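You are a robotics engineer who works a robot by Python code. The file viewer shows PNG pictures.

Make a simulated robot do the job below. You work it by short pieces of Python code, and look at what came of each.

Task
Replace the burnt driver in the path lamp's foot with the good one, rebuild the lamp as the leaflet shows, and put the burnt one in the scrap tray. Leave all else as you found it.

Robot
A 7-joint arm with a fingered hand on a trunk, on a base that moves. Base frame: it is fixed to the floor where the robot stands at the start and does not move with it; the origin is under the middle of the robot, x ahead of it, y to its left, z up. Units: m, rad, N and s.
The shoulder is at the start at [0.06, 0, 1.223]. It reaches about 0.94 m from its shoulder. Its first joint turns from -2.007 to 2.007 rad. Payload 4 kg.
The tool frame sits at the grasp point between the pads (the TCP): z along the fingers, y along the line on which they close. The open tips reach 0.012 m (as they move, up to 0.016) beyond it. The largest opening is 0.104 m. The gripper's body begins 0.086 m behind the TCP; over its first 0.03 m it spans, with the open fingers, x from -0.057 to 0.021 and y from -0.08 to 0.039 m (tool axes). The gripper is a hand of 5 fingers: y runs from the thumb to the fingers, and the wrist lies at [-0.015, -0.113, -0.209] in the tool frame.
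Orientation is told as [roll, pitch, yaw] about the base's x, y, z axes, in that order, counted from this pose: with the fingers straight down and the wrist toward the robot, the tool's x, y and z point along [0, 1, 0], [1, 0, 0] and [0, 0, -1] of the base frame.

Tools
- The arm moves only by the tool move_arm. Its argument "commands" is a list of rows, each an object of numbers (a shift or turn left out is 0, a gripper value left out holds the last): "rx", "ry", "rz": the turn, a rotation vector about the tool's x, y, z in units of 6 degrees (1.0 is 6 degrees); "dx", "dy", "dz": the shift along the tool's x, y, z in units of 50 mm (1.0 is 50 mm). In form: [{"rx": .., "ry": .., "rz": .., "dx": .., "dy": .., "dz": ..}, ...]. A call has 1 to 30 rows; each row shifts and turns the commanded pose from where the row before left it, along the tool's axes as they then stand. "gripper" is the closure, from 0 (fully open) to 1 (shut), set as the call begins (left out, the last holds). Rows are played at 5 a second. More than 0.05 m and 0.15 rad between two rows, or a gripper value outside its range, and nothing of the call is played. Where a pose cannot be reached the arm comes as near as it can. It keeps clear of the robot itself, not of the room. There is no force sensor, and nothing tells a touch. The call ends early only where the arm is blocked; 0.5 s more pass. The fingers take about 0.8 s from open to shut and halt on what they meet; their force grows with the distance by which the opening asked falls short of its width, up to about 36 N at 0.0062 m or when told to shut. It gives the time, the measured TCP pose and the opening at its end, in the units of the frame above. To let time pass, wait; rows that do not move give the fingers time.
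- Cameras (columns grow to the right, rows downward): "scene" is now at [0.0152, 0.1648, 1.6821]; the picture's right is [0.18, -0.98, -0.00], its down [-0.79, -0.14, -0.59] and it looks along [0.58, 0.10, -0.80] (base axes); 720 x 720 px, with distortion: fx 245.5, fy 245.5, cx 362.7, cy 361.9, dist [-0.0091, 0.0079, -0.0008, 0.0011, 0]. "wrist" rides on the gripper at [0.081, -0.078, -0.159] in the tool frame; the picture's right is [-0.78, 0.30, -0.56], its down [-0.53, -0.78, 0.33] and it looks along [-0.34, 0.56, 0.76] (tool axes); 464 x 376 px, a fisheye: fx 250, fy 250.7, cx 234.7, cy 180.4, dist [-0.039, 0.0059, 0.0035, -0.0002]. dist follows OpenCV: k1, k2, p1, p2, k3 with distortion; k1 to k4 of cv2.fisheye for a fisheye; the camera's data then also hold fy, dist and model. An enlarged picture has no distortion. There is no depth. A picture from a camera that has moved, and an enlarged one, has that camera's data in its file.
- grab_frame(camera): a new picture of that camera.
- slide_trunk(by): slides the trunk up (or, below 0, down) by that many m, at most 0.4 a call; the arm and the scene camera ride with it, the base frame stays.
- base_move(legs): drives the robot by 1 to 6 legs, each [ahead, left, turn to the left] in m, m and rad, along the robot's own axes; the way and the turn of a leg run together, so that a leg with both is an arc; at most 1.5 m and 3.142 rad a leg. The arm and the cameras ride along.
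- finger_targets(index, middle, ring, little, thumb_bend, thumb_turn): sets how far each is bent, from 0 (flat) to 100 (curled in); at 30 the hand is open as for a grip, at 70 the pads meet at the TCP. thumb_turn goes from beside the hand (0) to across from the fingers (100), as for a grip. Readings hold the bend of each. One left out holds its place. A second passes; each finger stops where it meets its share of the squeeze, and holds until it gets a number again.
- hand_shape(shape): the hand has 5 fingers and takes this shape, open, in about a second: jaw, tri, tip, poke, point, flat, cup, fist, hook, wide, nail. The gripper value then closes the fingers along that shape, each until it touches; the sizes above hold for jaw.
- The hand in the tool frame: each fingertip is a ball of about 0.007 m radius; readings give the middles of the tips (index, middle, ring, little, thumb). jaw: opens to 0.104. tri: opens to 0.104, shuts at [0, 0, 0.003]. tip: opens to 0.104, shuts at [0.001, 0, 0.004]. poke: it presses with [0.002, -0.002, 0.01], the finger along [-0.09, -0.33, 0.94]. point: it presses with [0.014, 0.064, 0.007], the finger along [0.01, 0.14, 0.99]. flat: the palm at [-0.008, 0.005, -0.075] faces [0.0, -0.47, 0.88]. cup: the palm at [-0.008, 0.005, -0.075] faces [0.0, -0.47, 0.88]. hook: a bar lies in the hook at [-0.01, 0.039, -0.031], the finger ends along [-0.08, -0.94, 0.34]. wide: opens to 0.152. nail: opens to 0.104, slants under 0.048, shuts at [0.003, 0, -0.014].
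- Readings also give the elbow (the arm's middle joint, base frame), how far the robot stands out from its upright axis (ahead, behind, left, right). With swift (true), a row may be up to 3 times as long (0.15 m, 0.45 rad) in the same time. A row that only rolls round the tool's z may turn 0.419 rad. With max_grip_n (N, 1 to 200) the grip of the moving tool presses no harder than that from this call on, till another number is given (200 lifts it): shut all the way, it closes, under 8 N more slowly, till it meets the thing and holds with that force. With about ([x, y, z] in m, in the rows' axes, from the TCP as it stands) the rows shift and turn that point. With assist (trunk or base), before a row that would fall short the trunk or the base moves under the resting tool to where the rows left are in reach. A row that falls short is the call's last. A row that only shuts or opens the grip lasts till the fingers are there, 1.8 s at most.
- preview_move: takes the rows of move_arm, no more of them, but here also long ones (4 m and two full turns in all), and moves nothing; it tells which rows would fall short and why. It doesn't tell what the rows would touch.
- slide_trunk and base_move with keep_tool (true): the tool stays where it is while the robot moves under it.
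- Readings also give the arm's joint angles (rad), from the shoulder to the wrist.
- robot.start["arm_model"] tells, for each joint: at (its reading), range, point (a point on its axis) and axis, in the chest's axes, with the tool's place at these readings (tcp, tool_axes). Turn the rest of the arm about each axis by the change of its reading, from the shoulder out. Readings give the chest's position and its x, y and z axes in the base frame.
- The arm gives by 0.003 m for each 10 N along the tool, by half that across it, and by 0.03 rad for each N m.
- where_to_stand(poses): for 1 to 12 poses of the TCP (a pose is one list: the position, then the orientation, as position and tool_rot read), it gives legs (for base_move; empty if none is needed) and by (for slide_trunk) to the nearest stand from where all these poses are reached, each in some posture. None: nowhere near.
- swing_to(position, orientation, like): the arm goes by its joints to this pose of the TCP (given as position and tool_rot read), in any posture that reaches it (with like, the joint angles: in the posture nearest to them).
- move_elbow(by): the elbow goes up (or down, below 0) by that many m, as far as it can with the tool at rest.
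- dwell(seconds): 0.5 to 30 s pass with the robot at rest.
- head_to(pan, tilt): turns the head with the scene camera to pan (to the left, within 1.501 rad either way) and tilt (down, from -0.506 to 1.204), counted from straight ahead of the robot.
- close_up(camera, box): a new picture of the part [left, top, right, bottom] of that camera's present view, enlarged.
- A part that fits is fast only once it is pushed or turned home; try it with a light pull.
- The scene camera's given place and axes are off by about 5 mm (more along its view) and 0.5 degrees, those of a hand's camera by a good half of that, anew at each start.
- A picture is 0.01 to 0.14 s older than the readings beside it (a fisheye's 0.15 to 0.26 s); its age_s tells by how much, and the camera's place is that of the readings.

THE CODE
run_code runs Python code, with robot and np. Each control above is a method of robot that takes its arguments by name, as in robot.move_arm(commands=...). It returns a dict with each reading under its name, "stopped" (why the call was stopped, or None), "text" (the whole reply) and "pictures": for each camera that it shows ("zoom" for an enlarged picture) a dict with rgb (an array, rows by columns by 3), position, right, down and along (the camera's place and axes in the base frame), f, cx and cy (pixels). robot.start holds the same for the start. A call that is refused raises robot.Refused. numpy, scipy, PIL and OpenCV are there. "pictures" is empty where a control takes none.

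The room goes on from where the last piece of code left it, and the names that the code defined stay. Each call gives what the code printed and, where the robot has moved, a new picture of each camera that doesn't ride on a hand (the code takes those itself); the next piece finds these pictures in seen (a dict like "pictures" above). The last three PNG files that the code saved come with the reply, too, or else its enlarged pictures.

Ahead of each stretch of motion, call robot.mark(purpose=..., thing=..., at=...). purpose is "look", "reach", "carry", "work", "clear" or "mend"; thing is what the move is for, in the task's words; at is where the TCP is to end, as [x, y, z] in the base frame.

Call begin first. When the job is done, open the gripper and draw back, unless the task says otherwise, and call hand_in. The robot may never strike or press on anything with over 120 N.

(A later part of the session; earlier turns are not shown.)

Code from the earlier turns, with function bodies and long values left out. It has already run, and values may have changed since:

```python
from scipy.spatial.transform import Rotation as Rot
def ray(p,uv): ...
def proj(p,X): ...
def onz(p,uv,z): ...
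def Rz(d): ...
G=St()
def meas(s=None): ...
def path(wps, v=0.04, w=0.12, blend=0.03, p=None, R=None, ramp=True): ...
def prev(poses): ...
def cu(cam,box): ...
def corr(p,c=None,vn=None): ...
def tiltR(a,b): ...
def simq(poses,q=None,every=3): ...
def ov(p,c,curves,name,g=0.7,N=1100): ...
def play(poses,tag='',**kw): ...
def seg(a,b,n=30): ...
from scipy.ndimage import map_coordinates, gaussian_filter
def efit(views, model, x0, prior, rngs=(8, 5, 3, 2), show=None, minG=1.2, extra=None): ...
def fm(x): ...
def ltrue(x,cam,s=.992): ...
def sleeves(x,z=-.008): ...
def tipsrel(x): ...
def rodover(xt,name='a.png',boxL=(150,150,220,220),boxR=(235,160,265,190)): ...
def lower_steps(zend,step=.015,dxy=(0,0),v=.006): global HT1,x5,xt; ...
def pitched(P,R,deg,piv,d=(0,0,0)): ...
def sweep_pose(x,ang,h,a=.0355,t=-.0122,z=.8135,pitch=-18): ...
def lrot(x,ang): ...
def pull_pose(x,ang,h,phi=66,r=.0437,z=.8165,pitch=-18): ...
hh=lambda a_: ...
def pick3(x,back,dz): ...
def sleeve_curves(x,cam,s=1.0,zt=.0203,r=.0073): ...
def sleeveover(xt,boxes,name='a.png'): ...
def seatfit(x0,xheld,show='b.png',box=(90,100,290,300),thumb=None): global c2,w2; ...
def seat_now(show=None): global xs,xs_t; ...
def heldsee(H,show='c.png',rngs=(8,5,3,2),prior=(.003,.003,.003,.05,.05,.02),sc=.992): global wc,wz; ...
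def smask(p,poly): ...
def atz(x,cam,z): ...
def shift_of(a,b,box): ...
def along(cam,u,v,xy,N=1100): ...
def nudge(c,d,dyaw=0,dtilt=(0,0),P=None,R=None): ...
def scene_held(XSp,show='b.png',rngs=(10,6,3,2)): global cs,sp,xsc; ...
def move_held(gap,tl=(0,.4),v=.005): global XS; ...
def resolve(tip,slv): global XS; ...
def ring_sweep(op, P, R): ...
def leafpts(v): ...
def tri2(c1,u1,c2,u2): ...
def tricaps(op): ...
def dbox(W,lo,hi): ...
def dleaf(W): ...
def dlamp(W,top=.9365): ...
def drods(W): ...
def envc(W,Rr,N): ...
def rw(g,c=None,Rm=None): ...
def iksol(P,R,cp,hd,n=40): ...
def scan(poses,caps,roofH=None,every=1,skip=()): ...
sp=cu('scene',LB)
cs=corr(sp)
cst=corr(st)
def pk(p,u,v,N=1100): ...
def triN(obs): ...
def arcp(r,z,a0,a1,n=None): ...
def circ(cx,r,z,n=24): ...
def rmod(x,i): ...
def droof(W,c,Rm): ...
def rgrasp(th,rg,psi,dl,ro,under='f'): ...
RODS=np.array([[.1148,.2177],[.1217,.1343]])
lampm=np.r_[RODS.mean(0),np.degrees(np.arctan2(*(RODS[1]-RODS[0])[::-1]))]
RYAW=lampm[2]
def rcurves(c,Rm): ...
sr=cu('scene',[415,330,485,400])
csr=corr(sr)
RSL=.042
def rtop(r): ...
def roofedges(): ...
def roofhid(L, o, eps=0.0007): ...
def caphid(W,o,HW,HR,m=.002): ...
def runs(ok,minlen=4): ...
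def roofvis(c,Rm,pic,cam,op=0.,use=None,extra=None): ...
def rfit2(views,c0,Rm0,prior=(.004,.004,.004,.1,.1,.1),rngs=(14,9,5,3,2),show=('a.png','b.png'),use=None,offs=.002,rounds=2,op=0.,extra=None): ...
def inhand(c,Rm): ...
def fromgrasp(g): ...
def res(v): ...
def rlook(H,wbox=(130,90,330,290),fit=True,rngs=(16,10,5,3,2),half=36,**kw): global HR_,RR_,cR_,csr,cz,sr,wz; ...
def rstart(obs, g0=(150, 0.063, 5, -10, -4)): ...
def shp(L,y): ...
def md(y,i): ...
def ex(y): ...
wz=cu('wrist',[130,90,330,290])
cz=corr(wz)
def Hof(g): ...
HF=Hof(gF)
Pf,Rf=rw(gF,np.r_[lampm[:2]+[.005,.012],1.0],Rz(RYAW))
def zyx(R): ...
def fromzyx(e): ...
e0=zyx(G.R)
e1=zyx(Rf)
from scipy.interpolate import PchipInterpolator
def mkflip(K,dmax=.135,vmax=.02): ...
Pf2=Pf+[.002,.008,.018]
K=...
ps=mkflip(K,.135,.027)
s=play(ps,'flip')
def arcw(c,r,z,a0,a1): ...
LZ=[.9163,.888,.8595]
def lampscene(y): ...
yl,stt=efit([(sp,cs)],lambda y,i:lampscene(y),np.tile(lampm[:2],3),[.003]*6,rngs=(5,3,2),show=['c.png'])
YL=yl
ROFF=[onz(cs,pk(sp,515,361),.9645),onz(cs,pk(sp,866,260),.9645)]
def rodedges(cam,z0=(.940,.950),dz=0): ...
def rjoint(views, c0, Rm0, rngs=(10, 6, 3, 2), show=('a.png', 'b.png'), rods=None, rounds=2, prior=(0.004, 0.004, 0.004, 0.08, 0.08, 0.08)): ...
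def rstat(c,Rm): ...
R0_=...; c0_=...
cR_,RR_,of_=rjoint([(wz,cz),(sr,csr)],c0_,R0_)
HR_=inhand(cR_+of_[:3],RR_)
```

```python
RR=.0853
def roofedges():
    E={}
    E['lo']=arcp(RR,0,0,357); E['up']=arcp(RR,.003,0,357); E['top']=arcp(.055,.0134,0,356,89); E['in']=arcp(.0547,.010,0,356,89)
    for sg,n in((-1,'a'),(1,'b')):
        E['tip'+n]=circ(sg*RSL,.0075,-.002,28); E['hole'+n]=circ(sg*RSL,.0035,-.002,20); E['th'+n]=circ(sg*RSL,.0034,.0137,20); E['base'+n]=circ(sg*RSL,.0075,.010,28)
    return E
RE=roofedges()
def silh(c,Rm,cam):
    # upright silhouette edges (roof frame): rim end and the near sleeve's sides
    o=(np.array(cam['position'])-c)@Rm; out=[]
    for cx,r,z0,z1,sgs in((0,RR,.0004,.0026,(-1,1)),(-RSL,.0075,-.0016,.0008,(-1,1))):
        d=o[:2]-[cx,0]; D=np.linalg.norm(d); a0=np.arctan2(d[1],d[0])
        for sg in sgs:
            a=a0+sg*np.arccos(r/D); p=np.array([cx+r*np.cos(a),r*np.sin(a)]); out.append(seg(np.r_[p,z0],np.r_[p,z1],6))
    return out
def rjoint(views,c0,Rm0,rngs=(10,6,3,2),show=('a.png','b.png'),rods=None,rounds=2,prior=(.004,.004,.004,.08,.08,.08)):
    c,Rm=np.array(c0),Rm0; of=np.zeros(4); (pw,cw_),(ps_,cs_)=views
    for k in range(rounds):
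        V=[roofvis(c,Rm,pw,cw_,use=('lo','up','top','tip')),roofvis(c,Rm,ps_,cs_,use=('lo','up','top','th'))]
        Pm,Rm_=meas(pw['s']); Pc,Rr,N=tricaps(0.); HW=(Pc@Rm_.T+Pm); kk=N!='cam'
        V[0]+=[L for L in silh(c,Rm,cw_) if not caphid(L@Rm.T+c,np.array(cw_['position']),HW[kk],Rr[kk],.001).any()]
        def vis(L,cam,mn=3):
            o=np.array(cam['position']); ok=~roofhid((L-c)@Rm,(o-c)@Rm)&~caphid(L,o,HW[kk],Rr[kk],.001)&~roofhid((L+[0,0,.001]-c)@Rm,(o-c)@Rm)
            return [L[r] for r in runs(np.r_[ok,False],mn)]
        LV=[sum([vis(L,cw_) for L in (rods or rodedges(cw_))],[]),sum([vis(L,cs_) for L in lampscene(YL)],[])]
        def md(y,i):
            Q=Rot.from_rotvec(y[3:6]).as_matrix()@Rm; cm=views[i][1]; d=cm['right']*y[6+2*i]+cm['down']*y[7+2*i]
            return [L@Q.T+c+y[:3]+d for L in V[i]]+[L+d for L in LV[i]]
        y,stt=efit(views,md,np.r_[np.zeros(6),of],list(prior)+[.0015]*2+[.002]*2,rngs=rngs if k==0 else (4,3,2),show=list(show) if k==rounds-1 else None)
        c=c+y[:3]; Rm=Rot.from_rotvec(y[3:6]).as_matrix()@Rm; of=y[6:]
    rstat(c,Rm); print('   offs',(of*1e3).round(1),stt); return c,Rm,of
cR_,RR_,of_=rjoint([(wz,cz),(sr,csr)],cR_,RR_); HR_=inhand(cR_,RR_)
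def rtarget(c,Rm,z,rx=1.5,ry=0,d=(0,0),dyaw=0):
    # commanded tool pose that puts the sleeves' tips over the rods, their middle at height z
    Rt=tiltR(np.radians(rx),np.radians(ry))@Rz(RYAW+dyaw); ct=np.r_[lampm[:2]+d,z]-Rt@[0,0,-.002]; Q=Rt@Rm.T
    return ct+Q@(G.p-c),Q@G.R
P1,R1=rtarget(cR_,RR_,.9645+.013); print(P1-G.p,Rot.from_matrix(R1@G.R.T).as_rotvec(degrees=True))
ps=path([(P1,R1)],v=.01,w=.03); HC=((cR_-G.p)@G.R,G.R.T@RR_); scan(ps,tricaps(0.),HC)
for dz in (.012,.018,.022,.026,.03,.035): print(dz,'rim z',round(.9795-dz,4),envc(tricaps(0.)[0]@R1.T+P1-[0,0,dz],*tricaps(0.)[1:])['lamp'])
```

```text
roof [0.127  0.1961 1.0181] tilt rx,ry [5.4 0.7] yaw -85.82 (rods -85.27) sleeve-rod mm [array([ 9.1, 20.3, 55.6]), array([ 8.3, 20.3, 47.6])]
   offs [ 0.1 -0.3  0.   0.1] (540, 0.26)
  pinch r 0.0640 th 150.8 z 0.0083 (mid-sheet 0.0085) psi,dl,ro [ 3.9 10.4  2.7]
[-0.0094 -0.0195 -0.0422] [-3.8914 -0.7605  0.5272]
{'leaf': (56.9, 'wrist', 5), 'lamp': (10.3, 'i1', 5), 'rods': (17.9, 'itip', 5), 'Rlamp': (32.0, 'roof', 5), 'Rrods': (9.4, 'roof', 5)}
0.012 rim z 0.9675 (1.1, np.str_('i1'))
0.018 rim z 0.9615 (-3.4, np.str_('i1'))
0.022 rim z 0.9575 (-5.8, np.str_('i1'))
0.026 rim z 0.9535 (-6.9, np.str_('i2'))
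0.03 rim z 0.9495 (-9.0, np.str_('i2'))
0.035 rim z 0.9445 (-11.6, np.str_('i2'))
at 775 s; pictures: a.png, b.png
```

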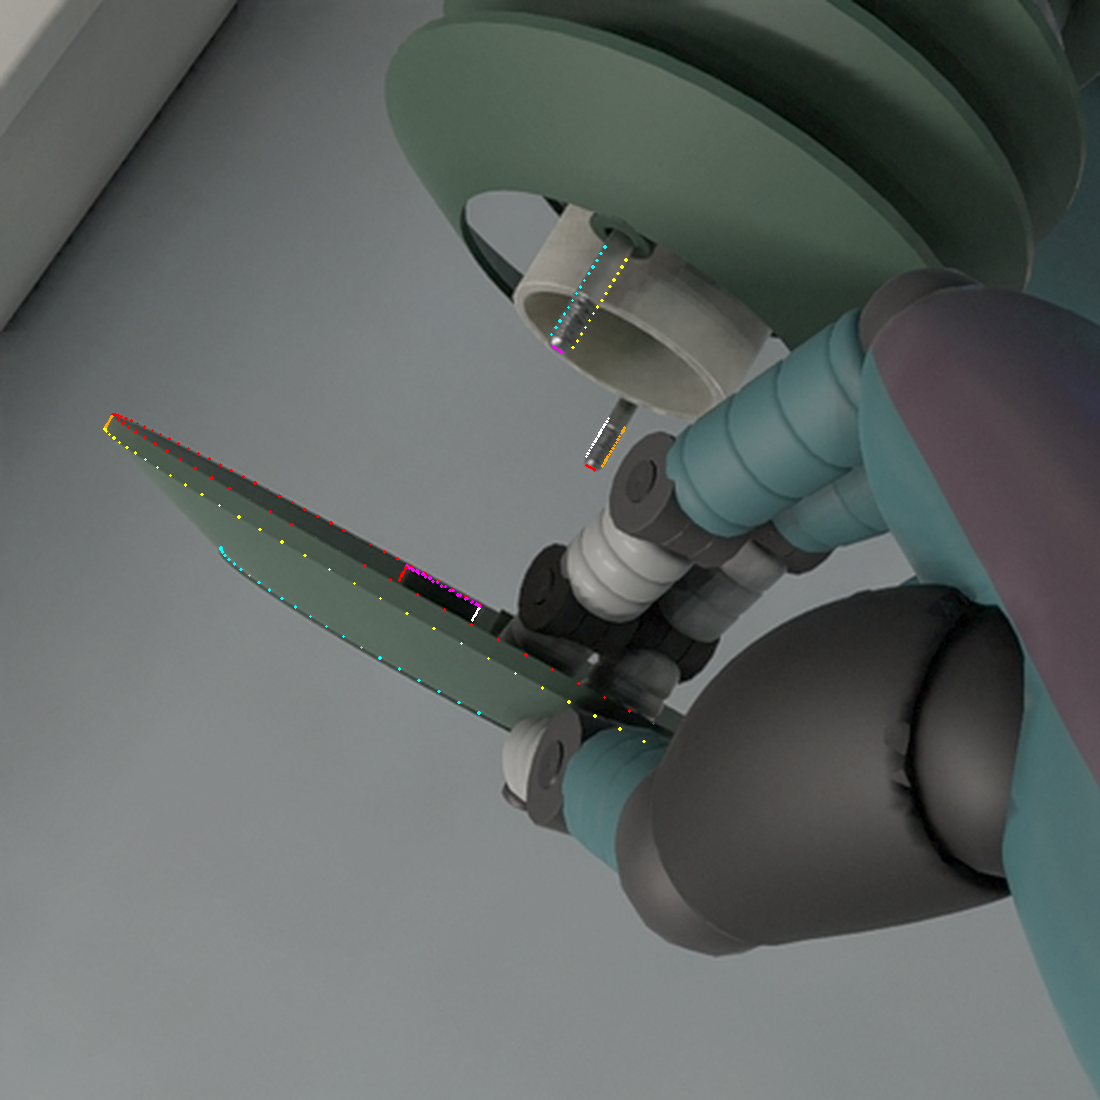

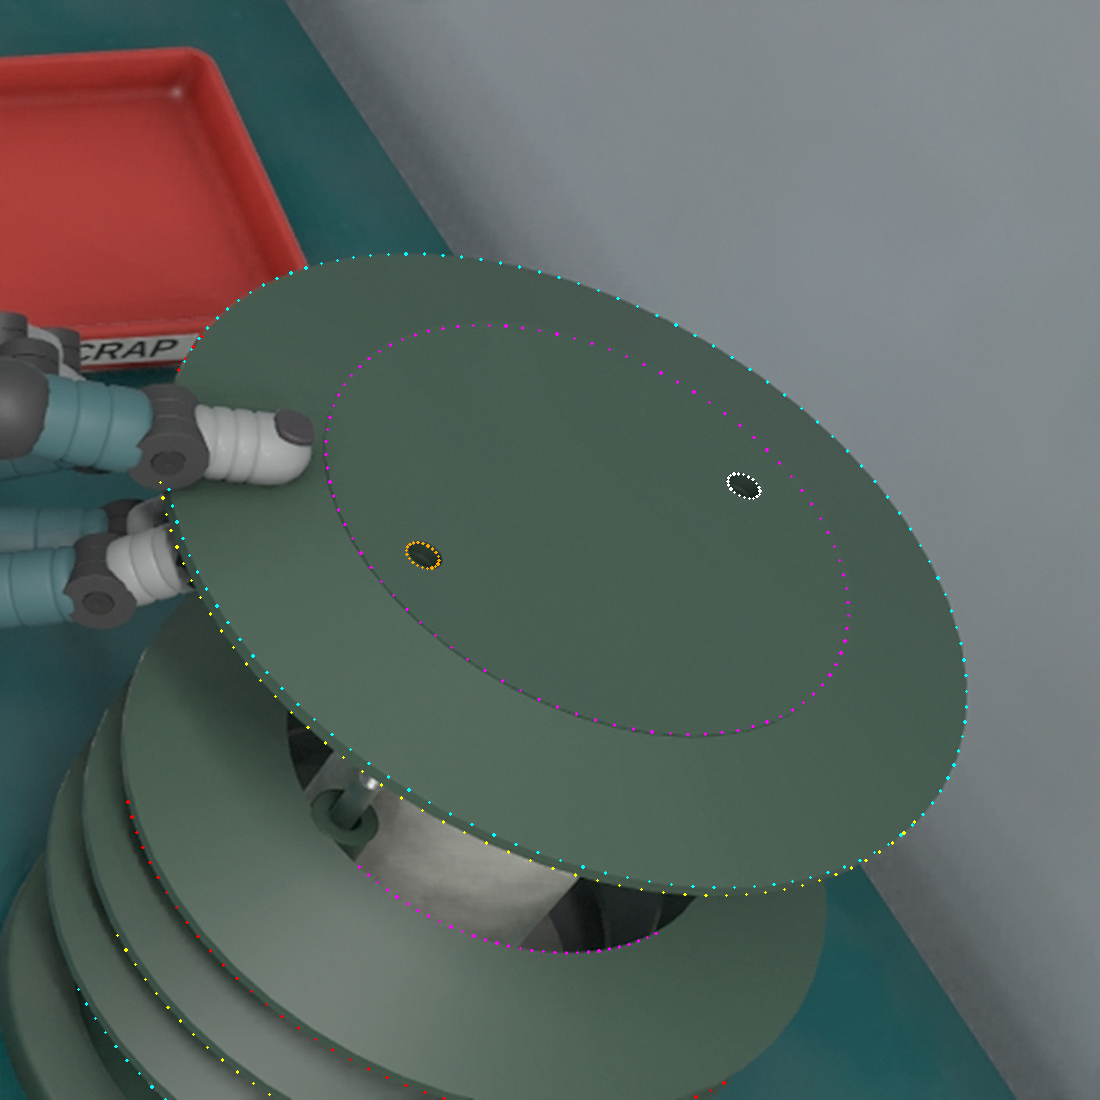

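```python
Pm,Rm_=meas()
P,e=triN([(cz,pk(wz,643,480),1),(csr,pk(sr,98,602),1)]); print('index PIP cap',((P-Pm)@Rm_).round(4),e)
P,e=triN([(cz,pk(wz,552,762),1),(csr,pk(sr,170,461),1)]); print('thumb IP cap',((P-Pm)@Rm_).round(4),e)
s2=cu('scene',[440,345,480,385]); c2=corr(s2)
def capcurves(cam,names,op=0.):
    Pc,Rr,N=tricaps(op); W=Pc@Rm_.T+Pm; o=np.array(cam['position']); out=[]
    for nm in names:
        C=[]
        for w,r in list(zip(W[N==nm],Rr[N==nm]))[::100]+[(W[N==nm][-1],Rr[N==nm][-1])]:
            d=(w-o)/np.linalg.norm(w-o); a=np.cross(d,[0,0,1]); a/=np.linalg.norm(a); b=np.cross(d,a); t=np.linspace(0,6.28,30)[:,None]; C.append(w+r*(np.cos(t)*a+np.sin(t)*b))
        out.append(np.vstack(C))
    return out
nm=['itip','i1','mtip','m1','ttip','r2']
ov(wz,cz,capcurves(cz,nm),'a.png',g=.6); ov(s2,c2,capcurves(c2,nm),'b.png')
```

```text
index PIP cap [ 0.0175  0.0204 -0.0352] [0.2, 0.2]
thumb IP cap [ 0.0073 -0.0163 -0.0173] [0.0, 0.0]
at 775 s; pictures: a.png, b.png
```

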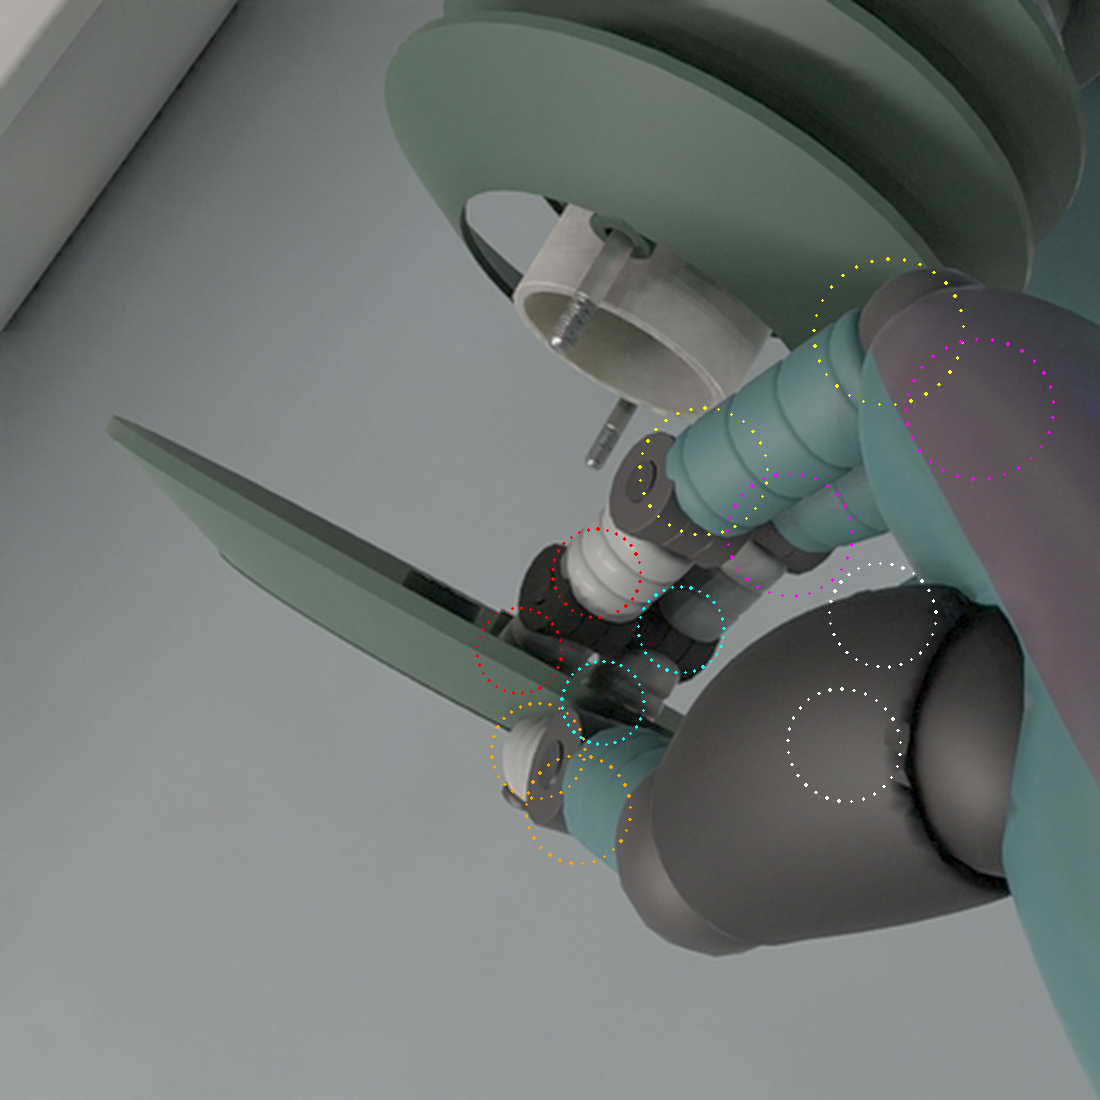

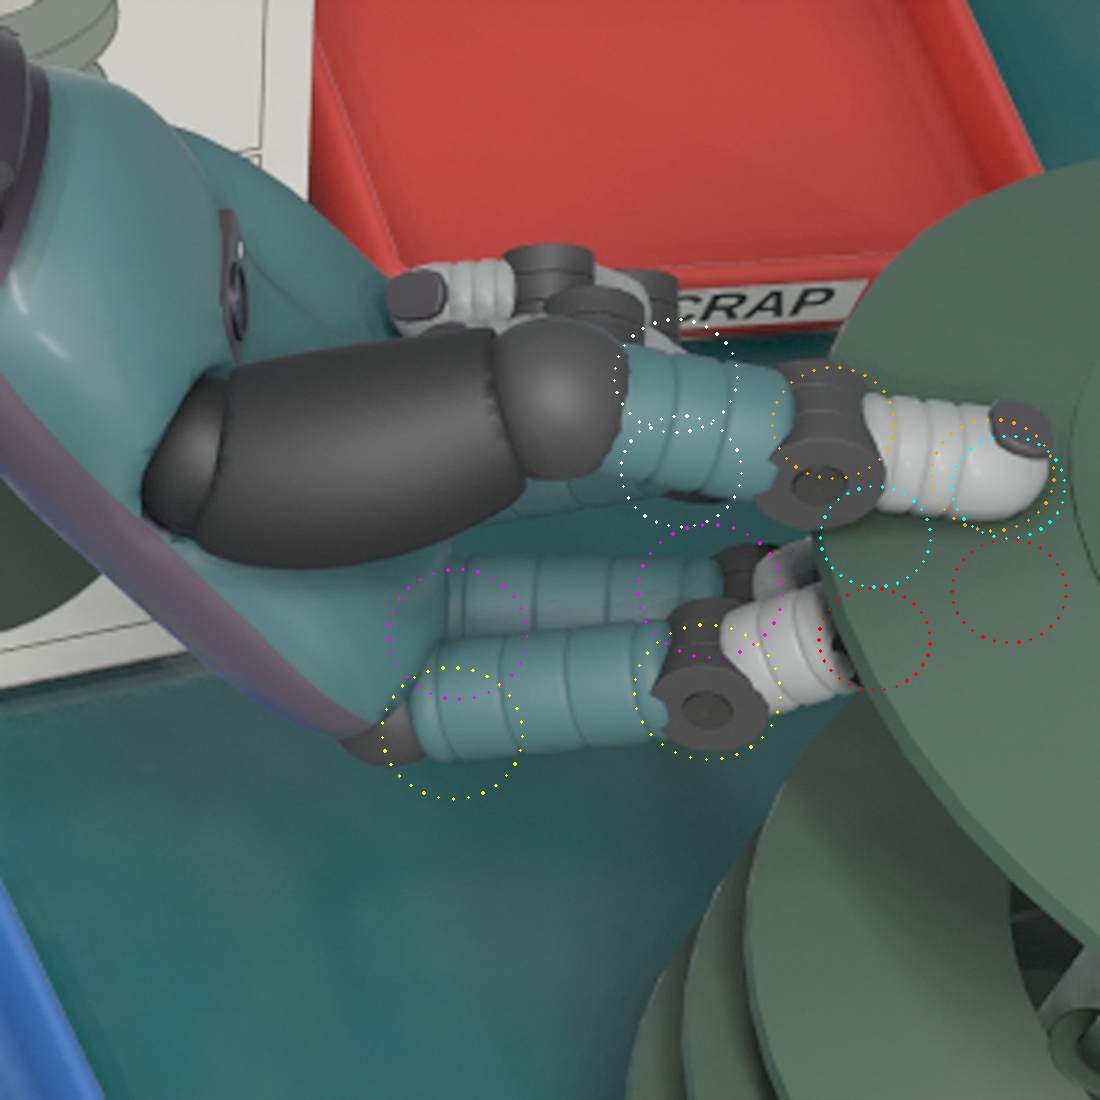

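```python
def tricaps(op):
    y=op/2+.007; d=y-.0285
    C=[]
    for x_,nm,ipy,ipz,dy in((.009,'i',.0204,-.035,.013),(-.009,'m',.026,-.031,.017)):
        it=np.array([x_,y-.002,.0035]); idp=np.array([x_,dy+.85*(y-.007),-.0135]); ip=np.array([x_,ipy+.6*(y-.007),ipz]); im_=np.array([x_,.035,-.071])
        C+=[(it,idp,.007,nm+'tip'),(idp,ip,.008,nm+'2'),(ip,im_,.0088,nm+'1')]
    tt=np.array([0,-y,.003]); ti=np.array([0,-.0365-.85*d,-.0165]); tm=np.array([0,-.043-.55*d,-.046]); tb=np.array([-.002,-.035,-.098])
    C+=[(tt,ti,.0075,'ttip'),(ti,tm,.0095,'t2'),(tm+(tb-tm)*.35,tb,.017,'t1'),(tm,tb,.011,'t1b')]
    M=[np.array(v) for v in([-.028,.036,-.074],[-.047,.033,-.078])]
    F=[([-.027,.0227,-.0397],[-.026,0,-.038],[-.025,-.0067,-.055]),([-.043,.018,-.05],[-.04,0,-.047],[-.037,-.0076,-.062])]
    for m_,f_,nm in zip(M,F,'rl'):
        a,b,c=[np.array(v) for v in f_]; C+=[(m_,a,.009,nm+'1'),(a,b,.008,nm+'2'),(b,c,.007,nm+'3')]
    for x_ in(.008,-.006,-.02,-.032,-.045):
        C.append((np.array([x_,.031 if x_>-.04 else .029,-.078]),np.array([x_,-.04,-.118]),.014,'palm'))
    C.append((np.array([-.015,-.07,-.15]),np.array([-.015,-.113,-.209]),.047,'wrist'))
    C.append((np.array([.088,-.088,-.172]),np.array([0,-.1,-.18]),.024,'cam'))
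    P=[];Rr=[];N=[]
    for a,b,r,nm in C:
        n=max(2,int(np.linalg.norm(b-a)/.004)+1)
        for t_ in np.linspace(0,1,n): P.append(a+(b-a)*t_);Rr.append(r);N.append(nm)
    return np.array(P),np.array(Rr),np.array(N)
P1,R1=rtarget(cR_,RR_,.9645+.012,rx=3,ry=-.5); print(P1-G.p)
ps=path([(P1+[0,0,.01],R1,.012),(P1,R1,.006)],w=.03); HC=((cR_-G.p)@G.R,G.R.T@RR_); scan(ps,tricaps(0.),HC)
for dz in (.012,.018,.022,.026,.03): print(dz,'rim z',round(.9785-dz,4),envc(tricaps(0.)[0]@R1.T+P1+[0,0,.002-dz],*tricaps(0.)[1:])['lamp'])
def rsee(wbox=(140,110,290,260),**kw):
    global wz,cz,sr,csr,cR_,RR_,of_,HC
    wz=cu('wrist',list(wbox)); cz=corr(wz); sr=cu('scene',[456,348,528,420]); csr=corr(sr)
    cR_,RR_,of_=rjoint([(wz,cz),(sr,csr)],G.p+G.R@HC[0],G.R@HC[1],**kw); inhand(cR_,RR_); HC=((cR_-G.p)@G.R,G.R.T@RR_)
s=play(ps,'over')
rsee()
```

```text
[-0.0094 -0.0197 -0.0414]
{'lamp': (14.3, 'm1', 5), 'rods': (20.1, 'itip', 5), 'Rlamp': (30.1, 'roof', 5), 'Rrods': (7.4, 'roof', 5)}
0.012 rim z 0.9665 (6.4, np.str_('m1'))
0.018 rim z 0.9605 (1.7, np.str_('m1'))
0.022 rim z 0.9565 (-1.4, np.str_('m1'))
0.026 rim z 0.9525 (-4.4, np.str_('m1'))
0.03 rim z 0.9485 (-7.7, np.str_('m1'))
over t 776.1 stop None pos [0.1444 0.2333 0.9867] err mm [ 0.5 -0.8  2.1] rot [ 0.2   0.43 -0.12] open 0.0 q [-0.52  1.48 -0.61  1.2   2.47 -1.23  2.41] elb [0.09 0.6  1.26]
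  roof [0.1165 0.1755 0.9801] tilt rx,ry [ 3.2 -0.3] yaw -85.42 (rods -85.27) sleeve-rod mm [array([-1.7, -0.3, 15.9]), array([-1.9, -0.5, 11.2])]
   offs [ 0.9 -1.4 -0.   0.1] (555, 0.26)
  pinch r 0.0636 th 149.5 z 0.0062 (mid-sheet 0.0086) psi,dl,ro [ 2.7 10.5  3.1]
at 776 s; pictures: scene, a.png, b.png
```

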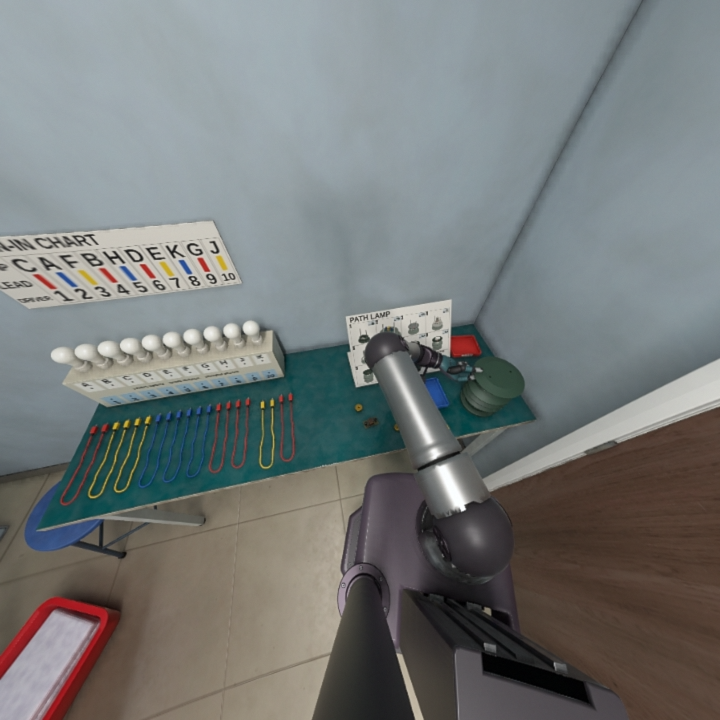

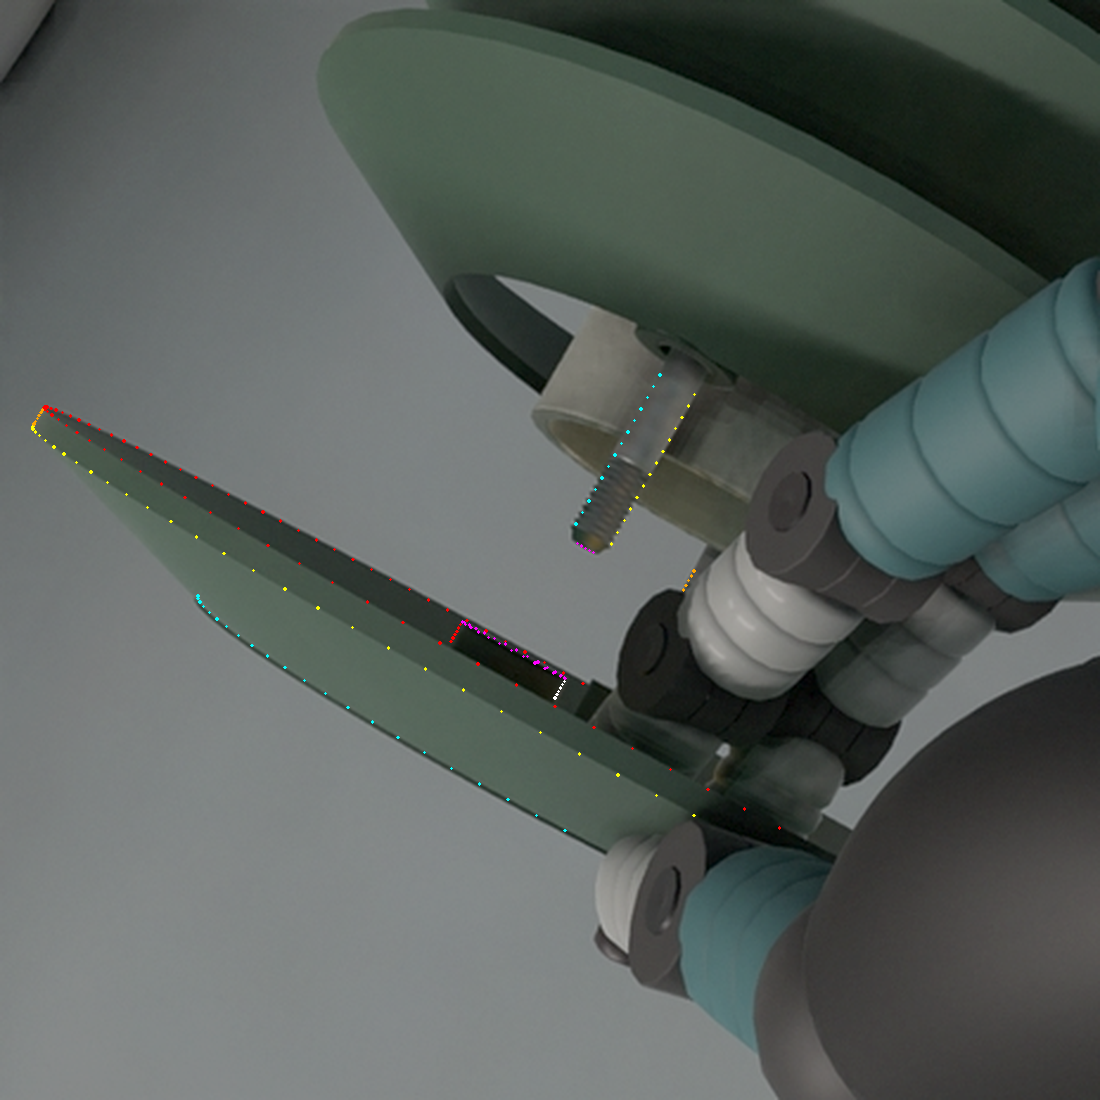

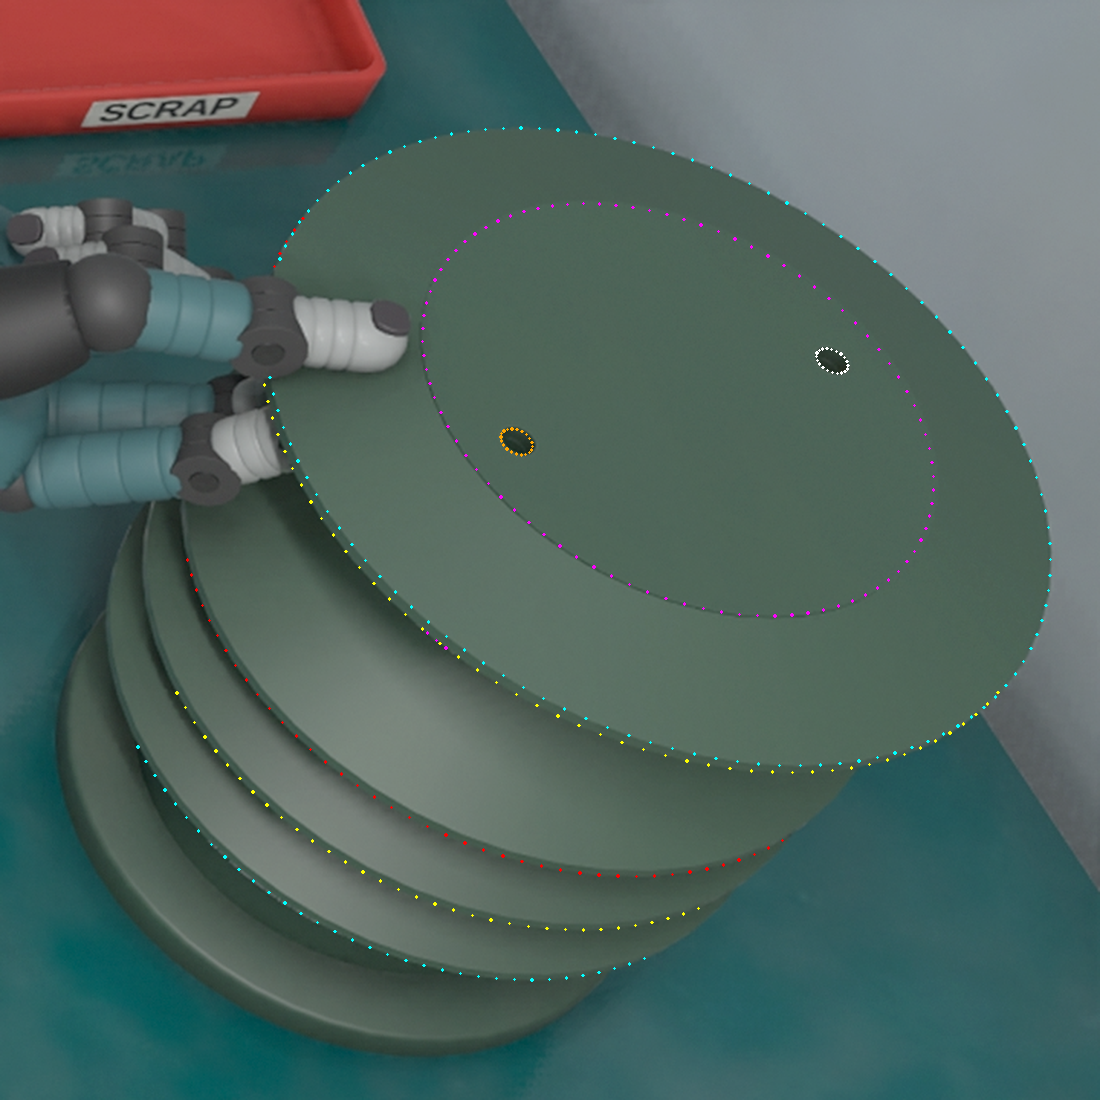

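```python
def fine(d,tag='fine',v=.003,R=None,hold=2):
    R=G.R if R is None else R; ps=path([(G.p+np.array(d),R)],v=v,w=.02,ramp=False); return play(ps+[ps[-1]]*hold,tag)
fine([.0008,.0014,-.0066])
rsee()
```

```text
fine t 777.2 stop None pos [0.1438 0.2348 0.9789] err mm [-0.9 -0.6  0.9] rot [ 0.2   0.43 -0.12] open 0.0 q [-0.51  1.49 -0.6   1.19  2.48 -1.23  2.42] elb [0.09 0.6  1.26]
  roof [0.1162 0.1773 0.9707] tilt rx,ry [ 3.  -0.5] yaw -85.51 (rods -85.27) sleeve-rod mm [array([-1.9,  1.5,  6.4]), array([-2.2,  1.3,  2. ])]
   offs [-1.4  3.1  1.2 -1.2] (464, 0.3)
  pinch r 0.0633 th 149.7 z 0.0079 (mid-sheet 0.0087) psi,dl,ro [ 2.7 10.4  2.8]
at 777 s; pictures: scene, a.png, b.png
```

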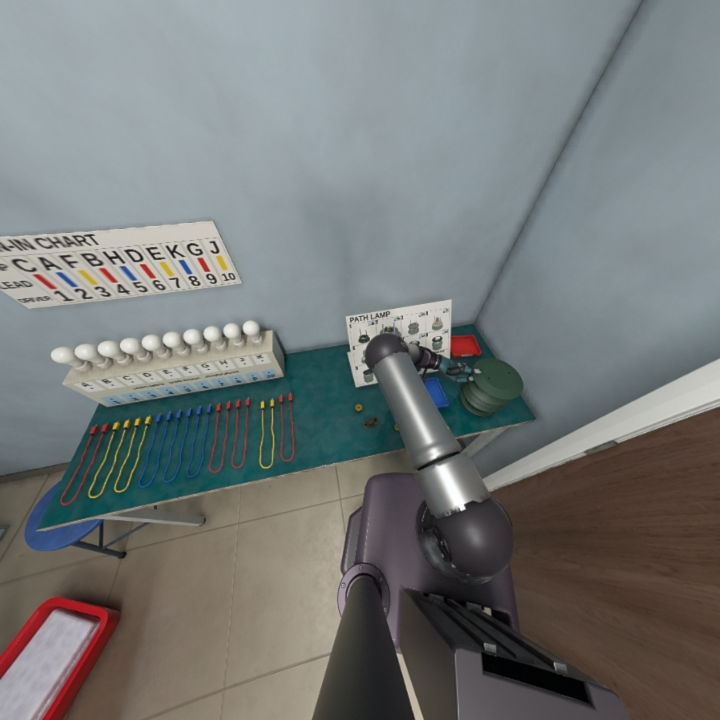

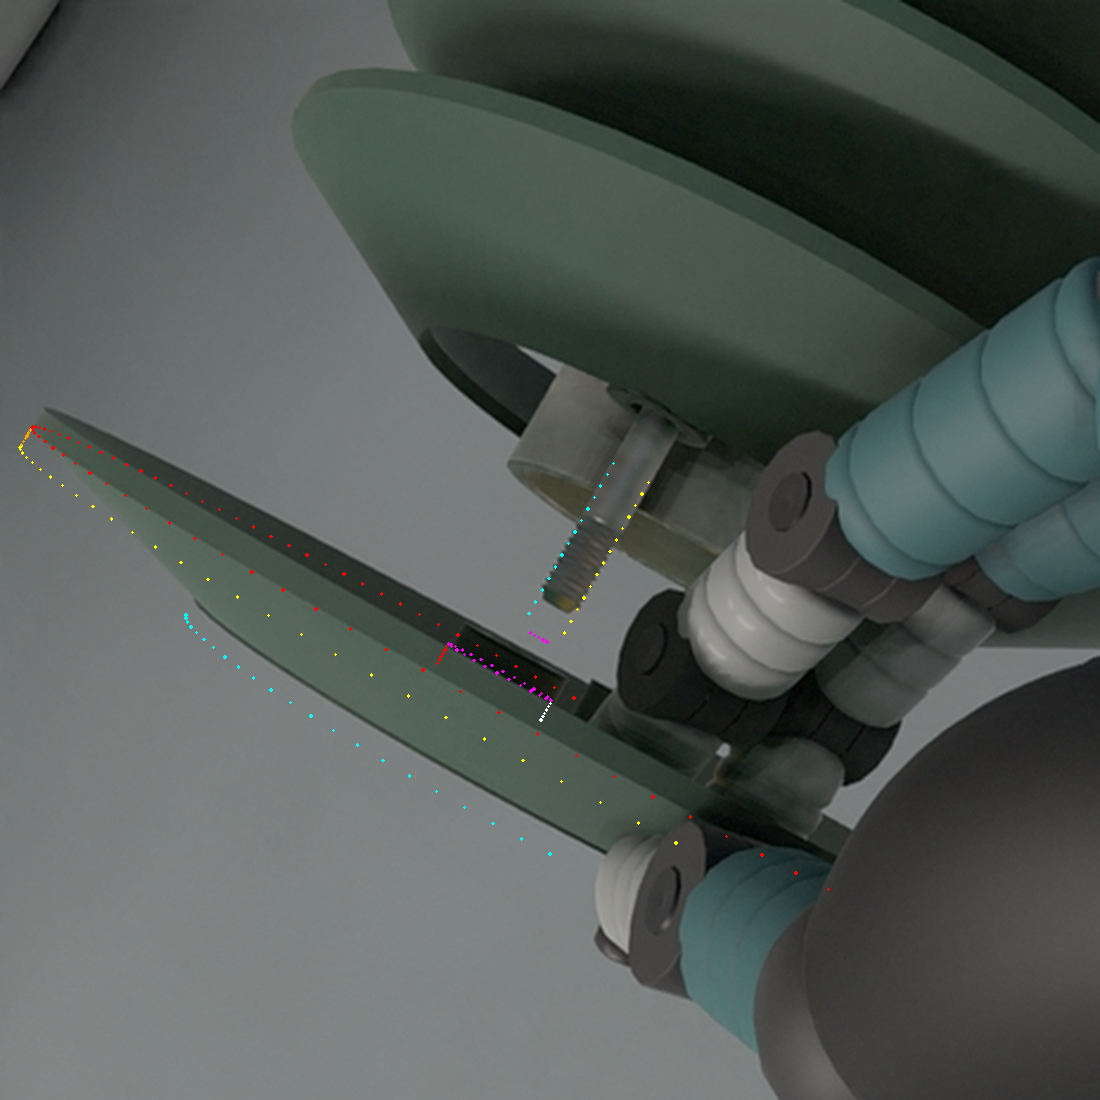

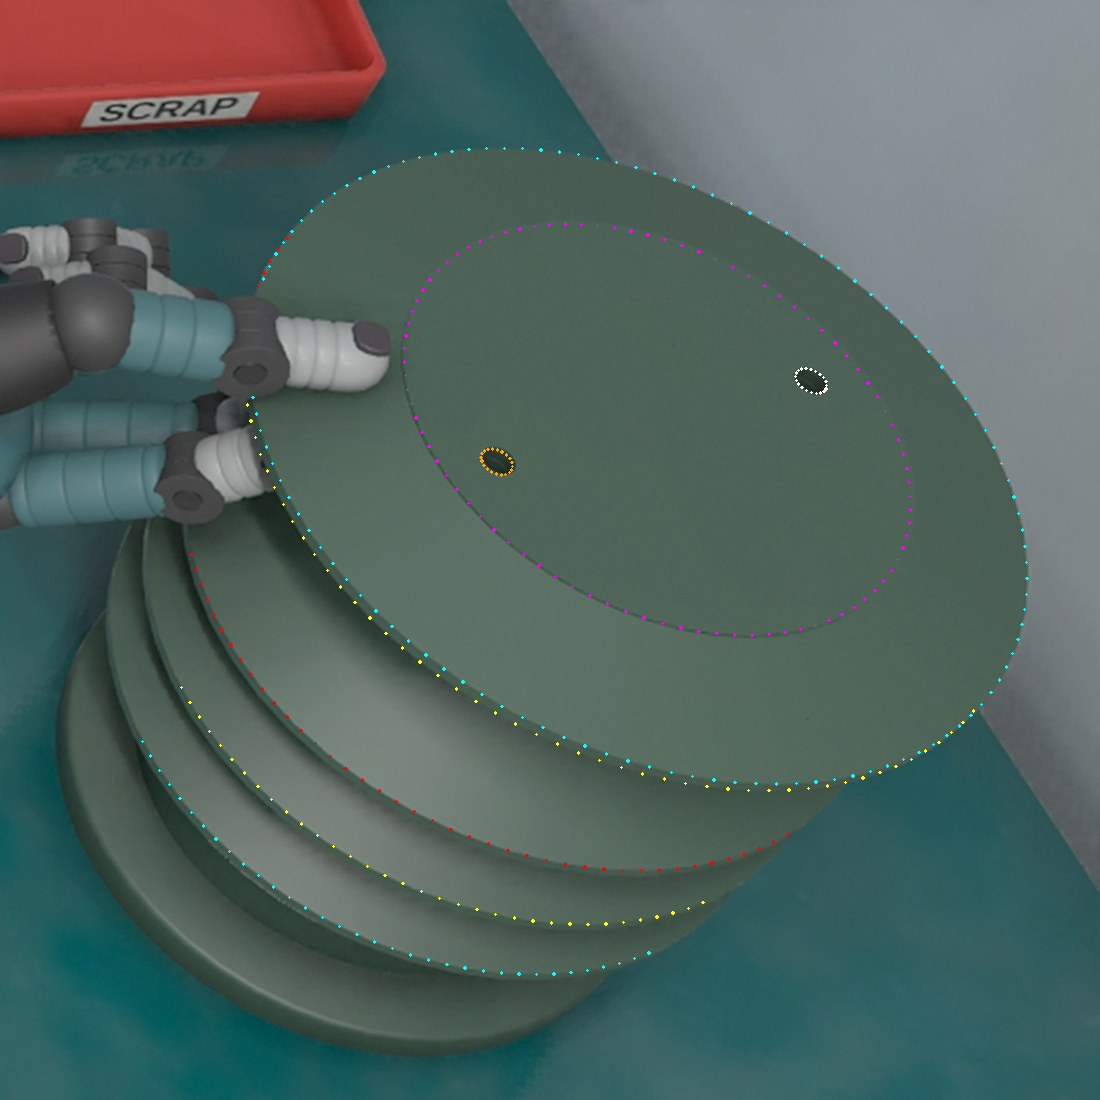

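```python
def rjoint2(c,Rm,tip=None,show=('a.png','b.png'),rngs=(3,2,2)):
    # start from a pose that already fits the wrist picture's roof; the rods get their own wrist offset first
    global cR_,RR_,of_,HM,HC
    views=[(wz,cz),(sr,csr)]; Pm,Rm_=meas(wz['s']); Pc,Rr,N=tricaps(0.); HW=(Pc@Rm_.T+Pm); kk=N!='cam'
    of=np.zeros(4)
    if tip is not None:
        t=np.r_[RODS[0],.9645]; o=np.array(cz['position']); d=ray(cz,pk(wz,*tip)); P=o+d*((t-o)@d); dd=P-t; of[:2]=dd@cz['right'],dd@cz['down']; c=c-dd
    # slide along the wrist's line of sight and let the scene offset take the rest
    V=[roofvis(c,Rm,wz,cz,use=('lo','up','top','tip')),roofvis(c,Rm,sr,csr,use=('lo','up','top','th'))]
    V[0]+=[L for L in silh(c,Rm,cz) if not caphid(L@Rm.T+c,np.array(cz['position']),HW[kk],Rr[kk],.001).any()]
    def vis(L,cam,mn=3):
        o=np.array(cam['position']); ok=~roofhid((L-c)@Rm,(o-c)@Rm)&~caphid(L,o,HW[kk],Rr[kk],.002)&~roofhid((L+[0,0,.001]-c)@Rm,(o-c)@Rm)
        return [L[r] for r in runs(np.r_[ok,False],mn)]
    LV=[sum([vis(L,cz) for L in rodedges(cz)[:3]],[]),sum([vis(L,csr) for L in lampscene(YL)],[])]
    # scene offset by image registration against the reference
    of[2:]=sceneoff(sr,csr)
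    def md(y,i):
        Q=Rot.from_rotvec(y[3:6]).as_matrix()@Rm; cm=views[i][1]; d=cm['right']*(y[6] if i==0 else of[2])+cm['down']*(y[7] if i==0 else of[3])
        return [L@Q.T+c+y[:3]+d for L in V[i]]+([L+d for L in LV[i]] if i==0 else [])
    def ex(y):
        if tip is None: return np.zeros(1)
        return np.tile(proj(cz,np.r_[RODS[0],.9645]+cz['right']*y[6]+cz['down']*y[7])-pk(wz,*tip),8)
    y,stt=efit(views,md,np.r_[np.zeros(6),of[:2]],[.004]*3+[.05]*3+[.0015]*2,rngs=rngs,show=list(show),extra=ex)
    cR_=c+y[:3]; RR_=Rot.from_rotvec(y[3:6]).as_matrix()@Rm; of_=np.r_[y[6:],of[2:]]
    rstat(cR_,RR_); print('   offs',(of_*1e3).round(1),stt)
    cw_=cR_+cz['right']*y[6]+cz['down']*y[7]; HM=inhand(cw_,RR_); HC=((cR_-G.p)@G.R,G.R.T@RR_)
SREF=(sp,cs)
RP=np.vstack([arcw(YL[2*k:2*k+2],r,z,115,185) for k in range(3) for r,z in ((.0798,LZ[k]),(.0798,LZ[k]+.001),(.0798,LZ[k]+.002),(.0798,LZ[k]+.003),(.078,LZ[k]+.004),(.076,LZ[k]+.005),(.0798,LZ[k]-.001),(.0798,LZ[k]-.002),(.0798,LZ[k]-.003))]+[arcw(lampm[:2],r,z,100,200) for r in np.arange(.068,.084,.001) for z in (.804,)])
def sceneoff(p,c):
    def im(p): 
        a=np.log(p['rgb'].astype(float)+8); return [gaussian_filter(a[...,k],.8)-gaussian_filter(a[...,k],6) for k in range(3)]
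    def samp(I,cam,P): u=proj(cam,P); return np.concatenate([map_coordinates(a,[u[:,1],u[:,0]],order=1,mode='nearest') for a in I])
    A=samp(im(SREF[0]),SREF[1],RP); I=im(p)
    def cost(v): b=samp(I,c,RP+c['right']*v[0]+c['down']*v[1]); return -np.corrcoef(A,b)[0,1]
    from scipy.optimize import minimize
    o=minimize(lambda v:cost(v*1e-3),[0,0],method='Nelder-Mead',options=dict(initial_simplex=[[-.5,-.5],[.7,0],[0,.7]],xatol=.02)); print('   scene reg',o.x.round(2),round(-o.fun,3)); return o.x*1e-3
gM=rgrasp(149.7,.0635,2.7,10.4,2.9); c0_,R0_=fromgrasp(gM)
c0_,R0_=rfit2([(wz,cz)],*rstart([(cz,wz,514,651,[-RSL,0,-.002]),(csr,sr,497,461,[-RSL,0,.0137]),(csr,sr,811,380,[RSL,0,.0137])],g0=(149.7,.0635,2.7,10.4,2.9)),rngs=(3,2),show=['c.png'],prior=(.001,.001,.001,.01,.01,.01),rounds=1,use=[('lo','up','top','tip')])
rjoint2(c0_,R0_,tip=(560,606),rngs=(5,3,2,2))
```

```text
[151.6416   0.0626   6.2961   7.8839   5.8646] [-0.  -0.3  0.  -0.2  0.1 -0.   0.4 -0.3  0.4  0.6]
  roof c [0.1165 0.1756 0.9704] axis [ 0.067 -0.049  0.997] offs [] (73, 0.81)
   scene reg [0.05 0.16] 0.967
  roof [0.1162 0.1759 0.9715] tilt rx,ry [2.7 2.9] yaw -85.53 (rods -85.27) sleeve-rod mm [array([-2. ,  0.2,  7.1]), array([-2.3, -0.1,  2.9])]
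   offs [ 1.  -0.9  0.   0.2] (255, 0.71)
  pinch r 0.0640 th 151.0 z 0.0101 (mid-sheet 0.0085) psi,dl,ro [5.2 8.5 5.1]
at 777 s; pictures: c.png, a.png, b.png
```

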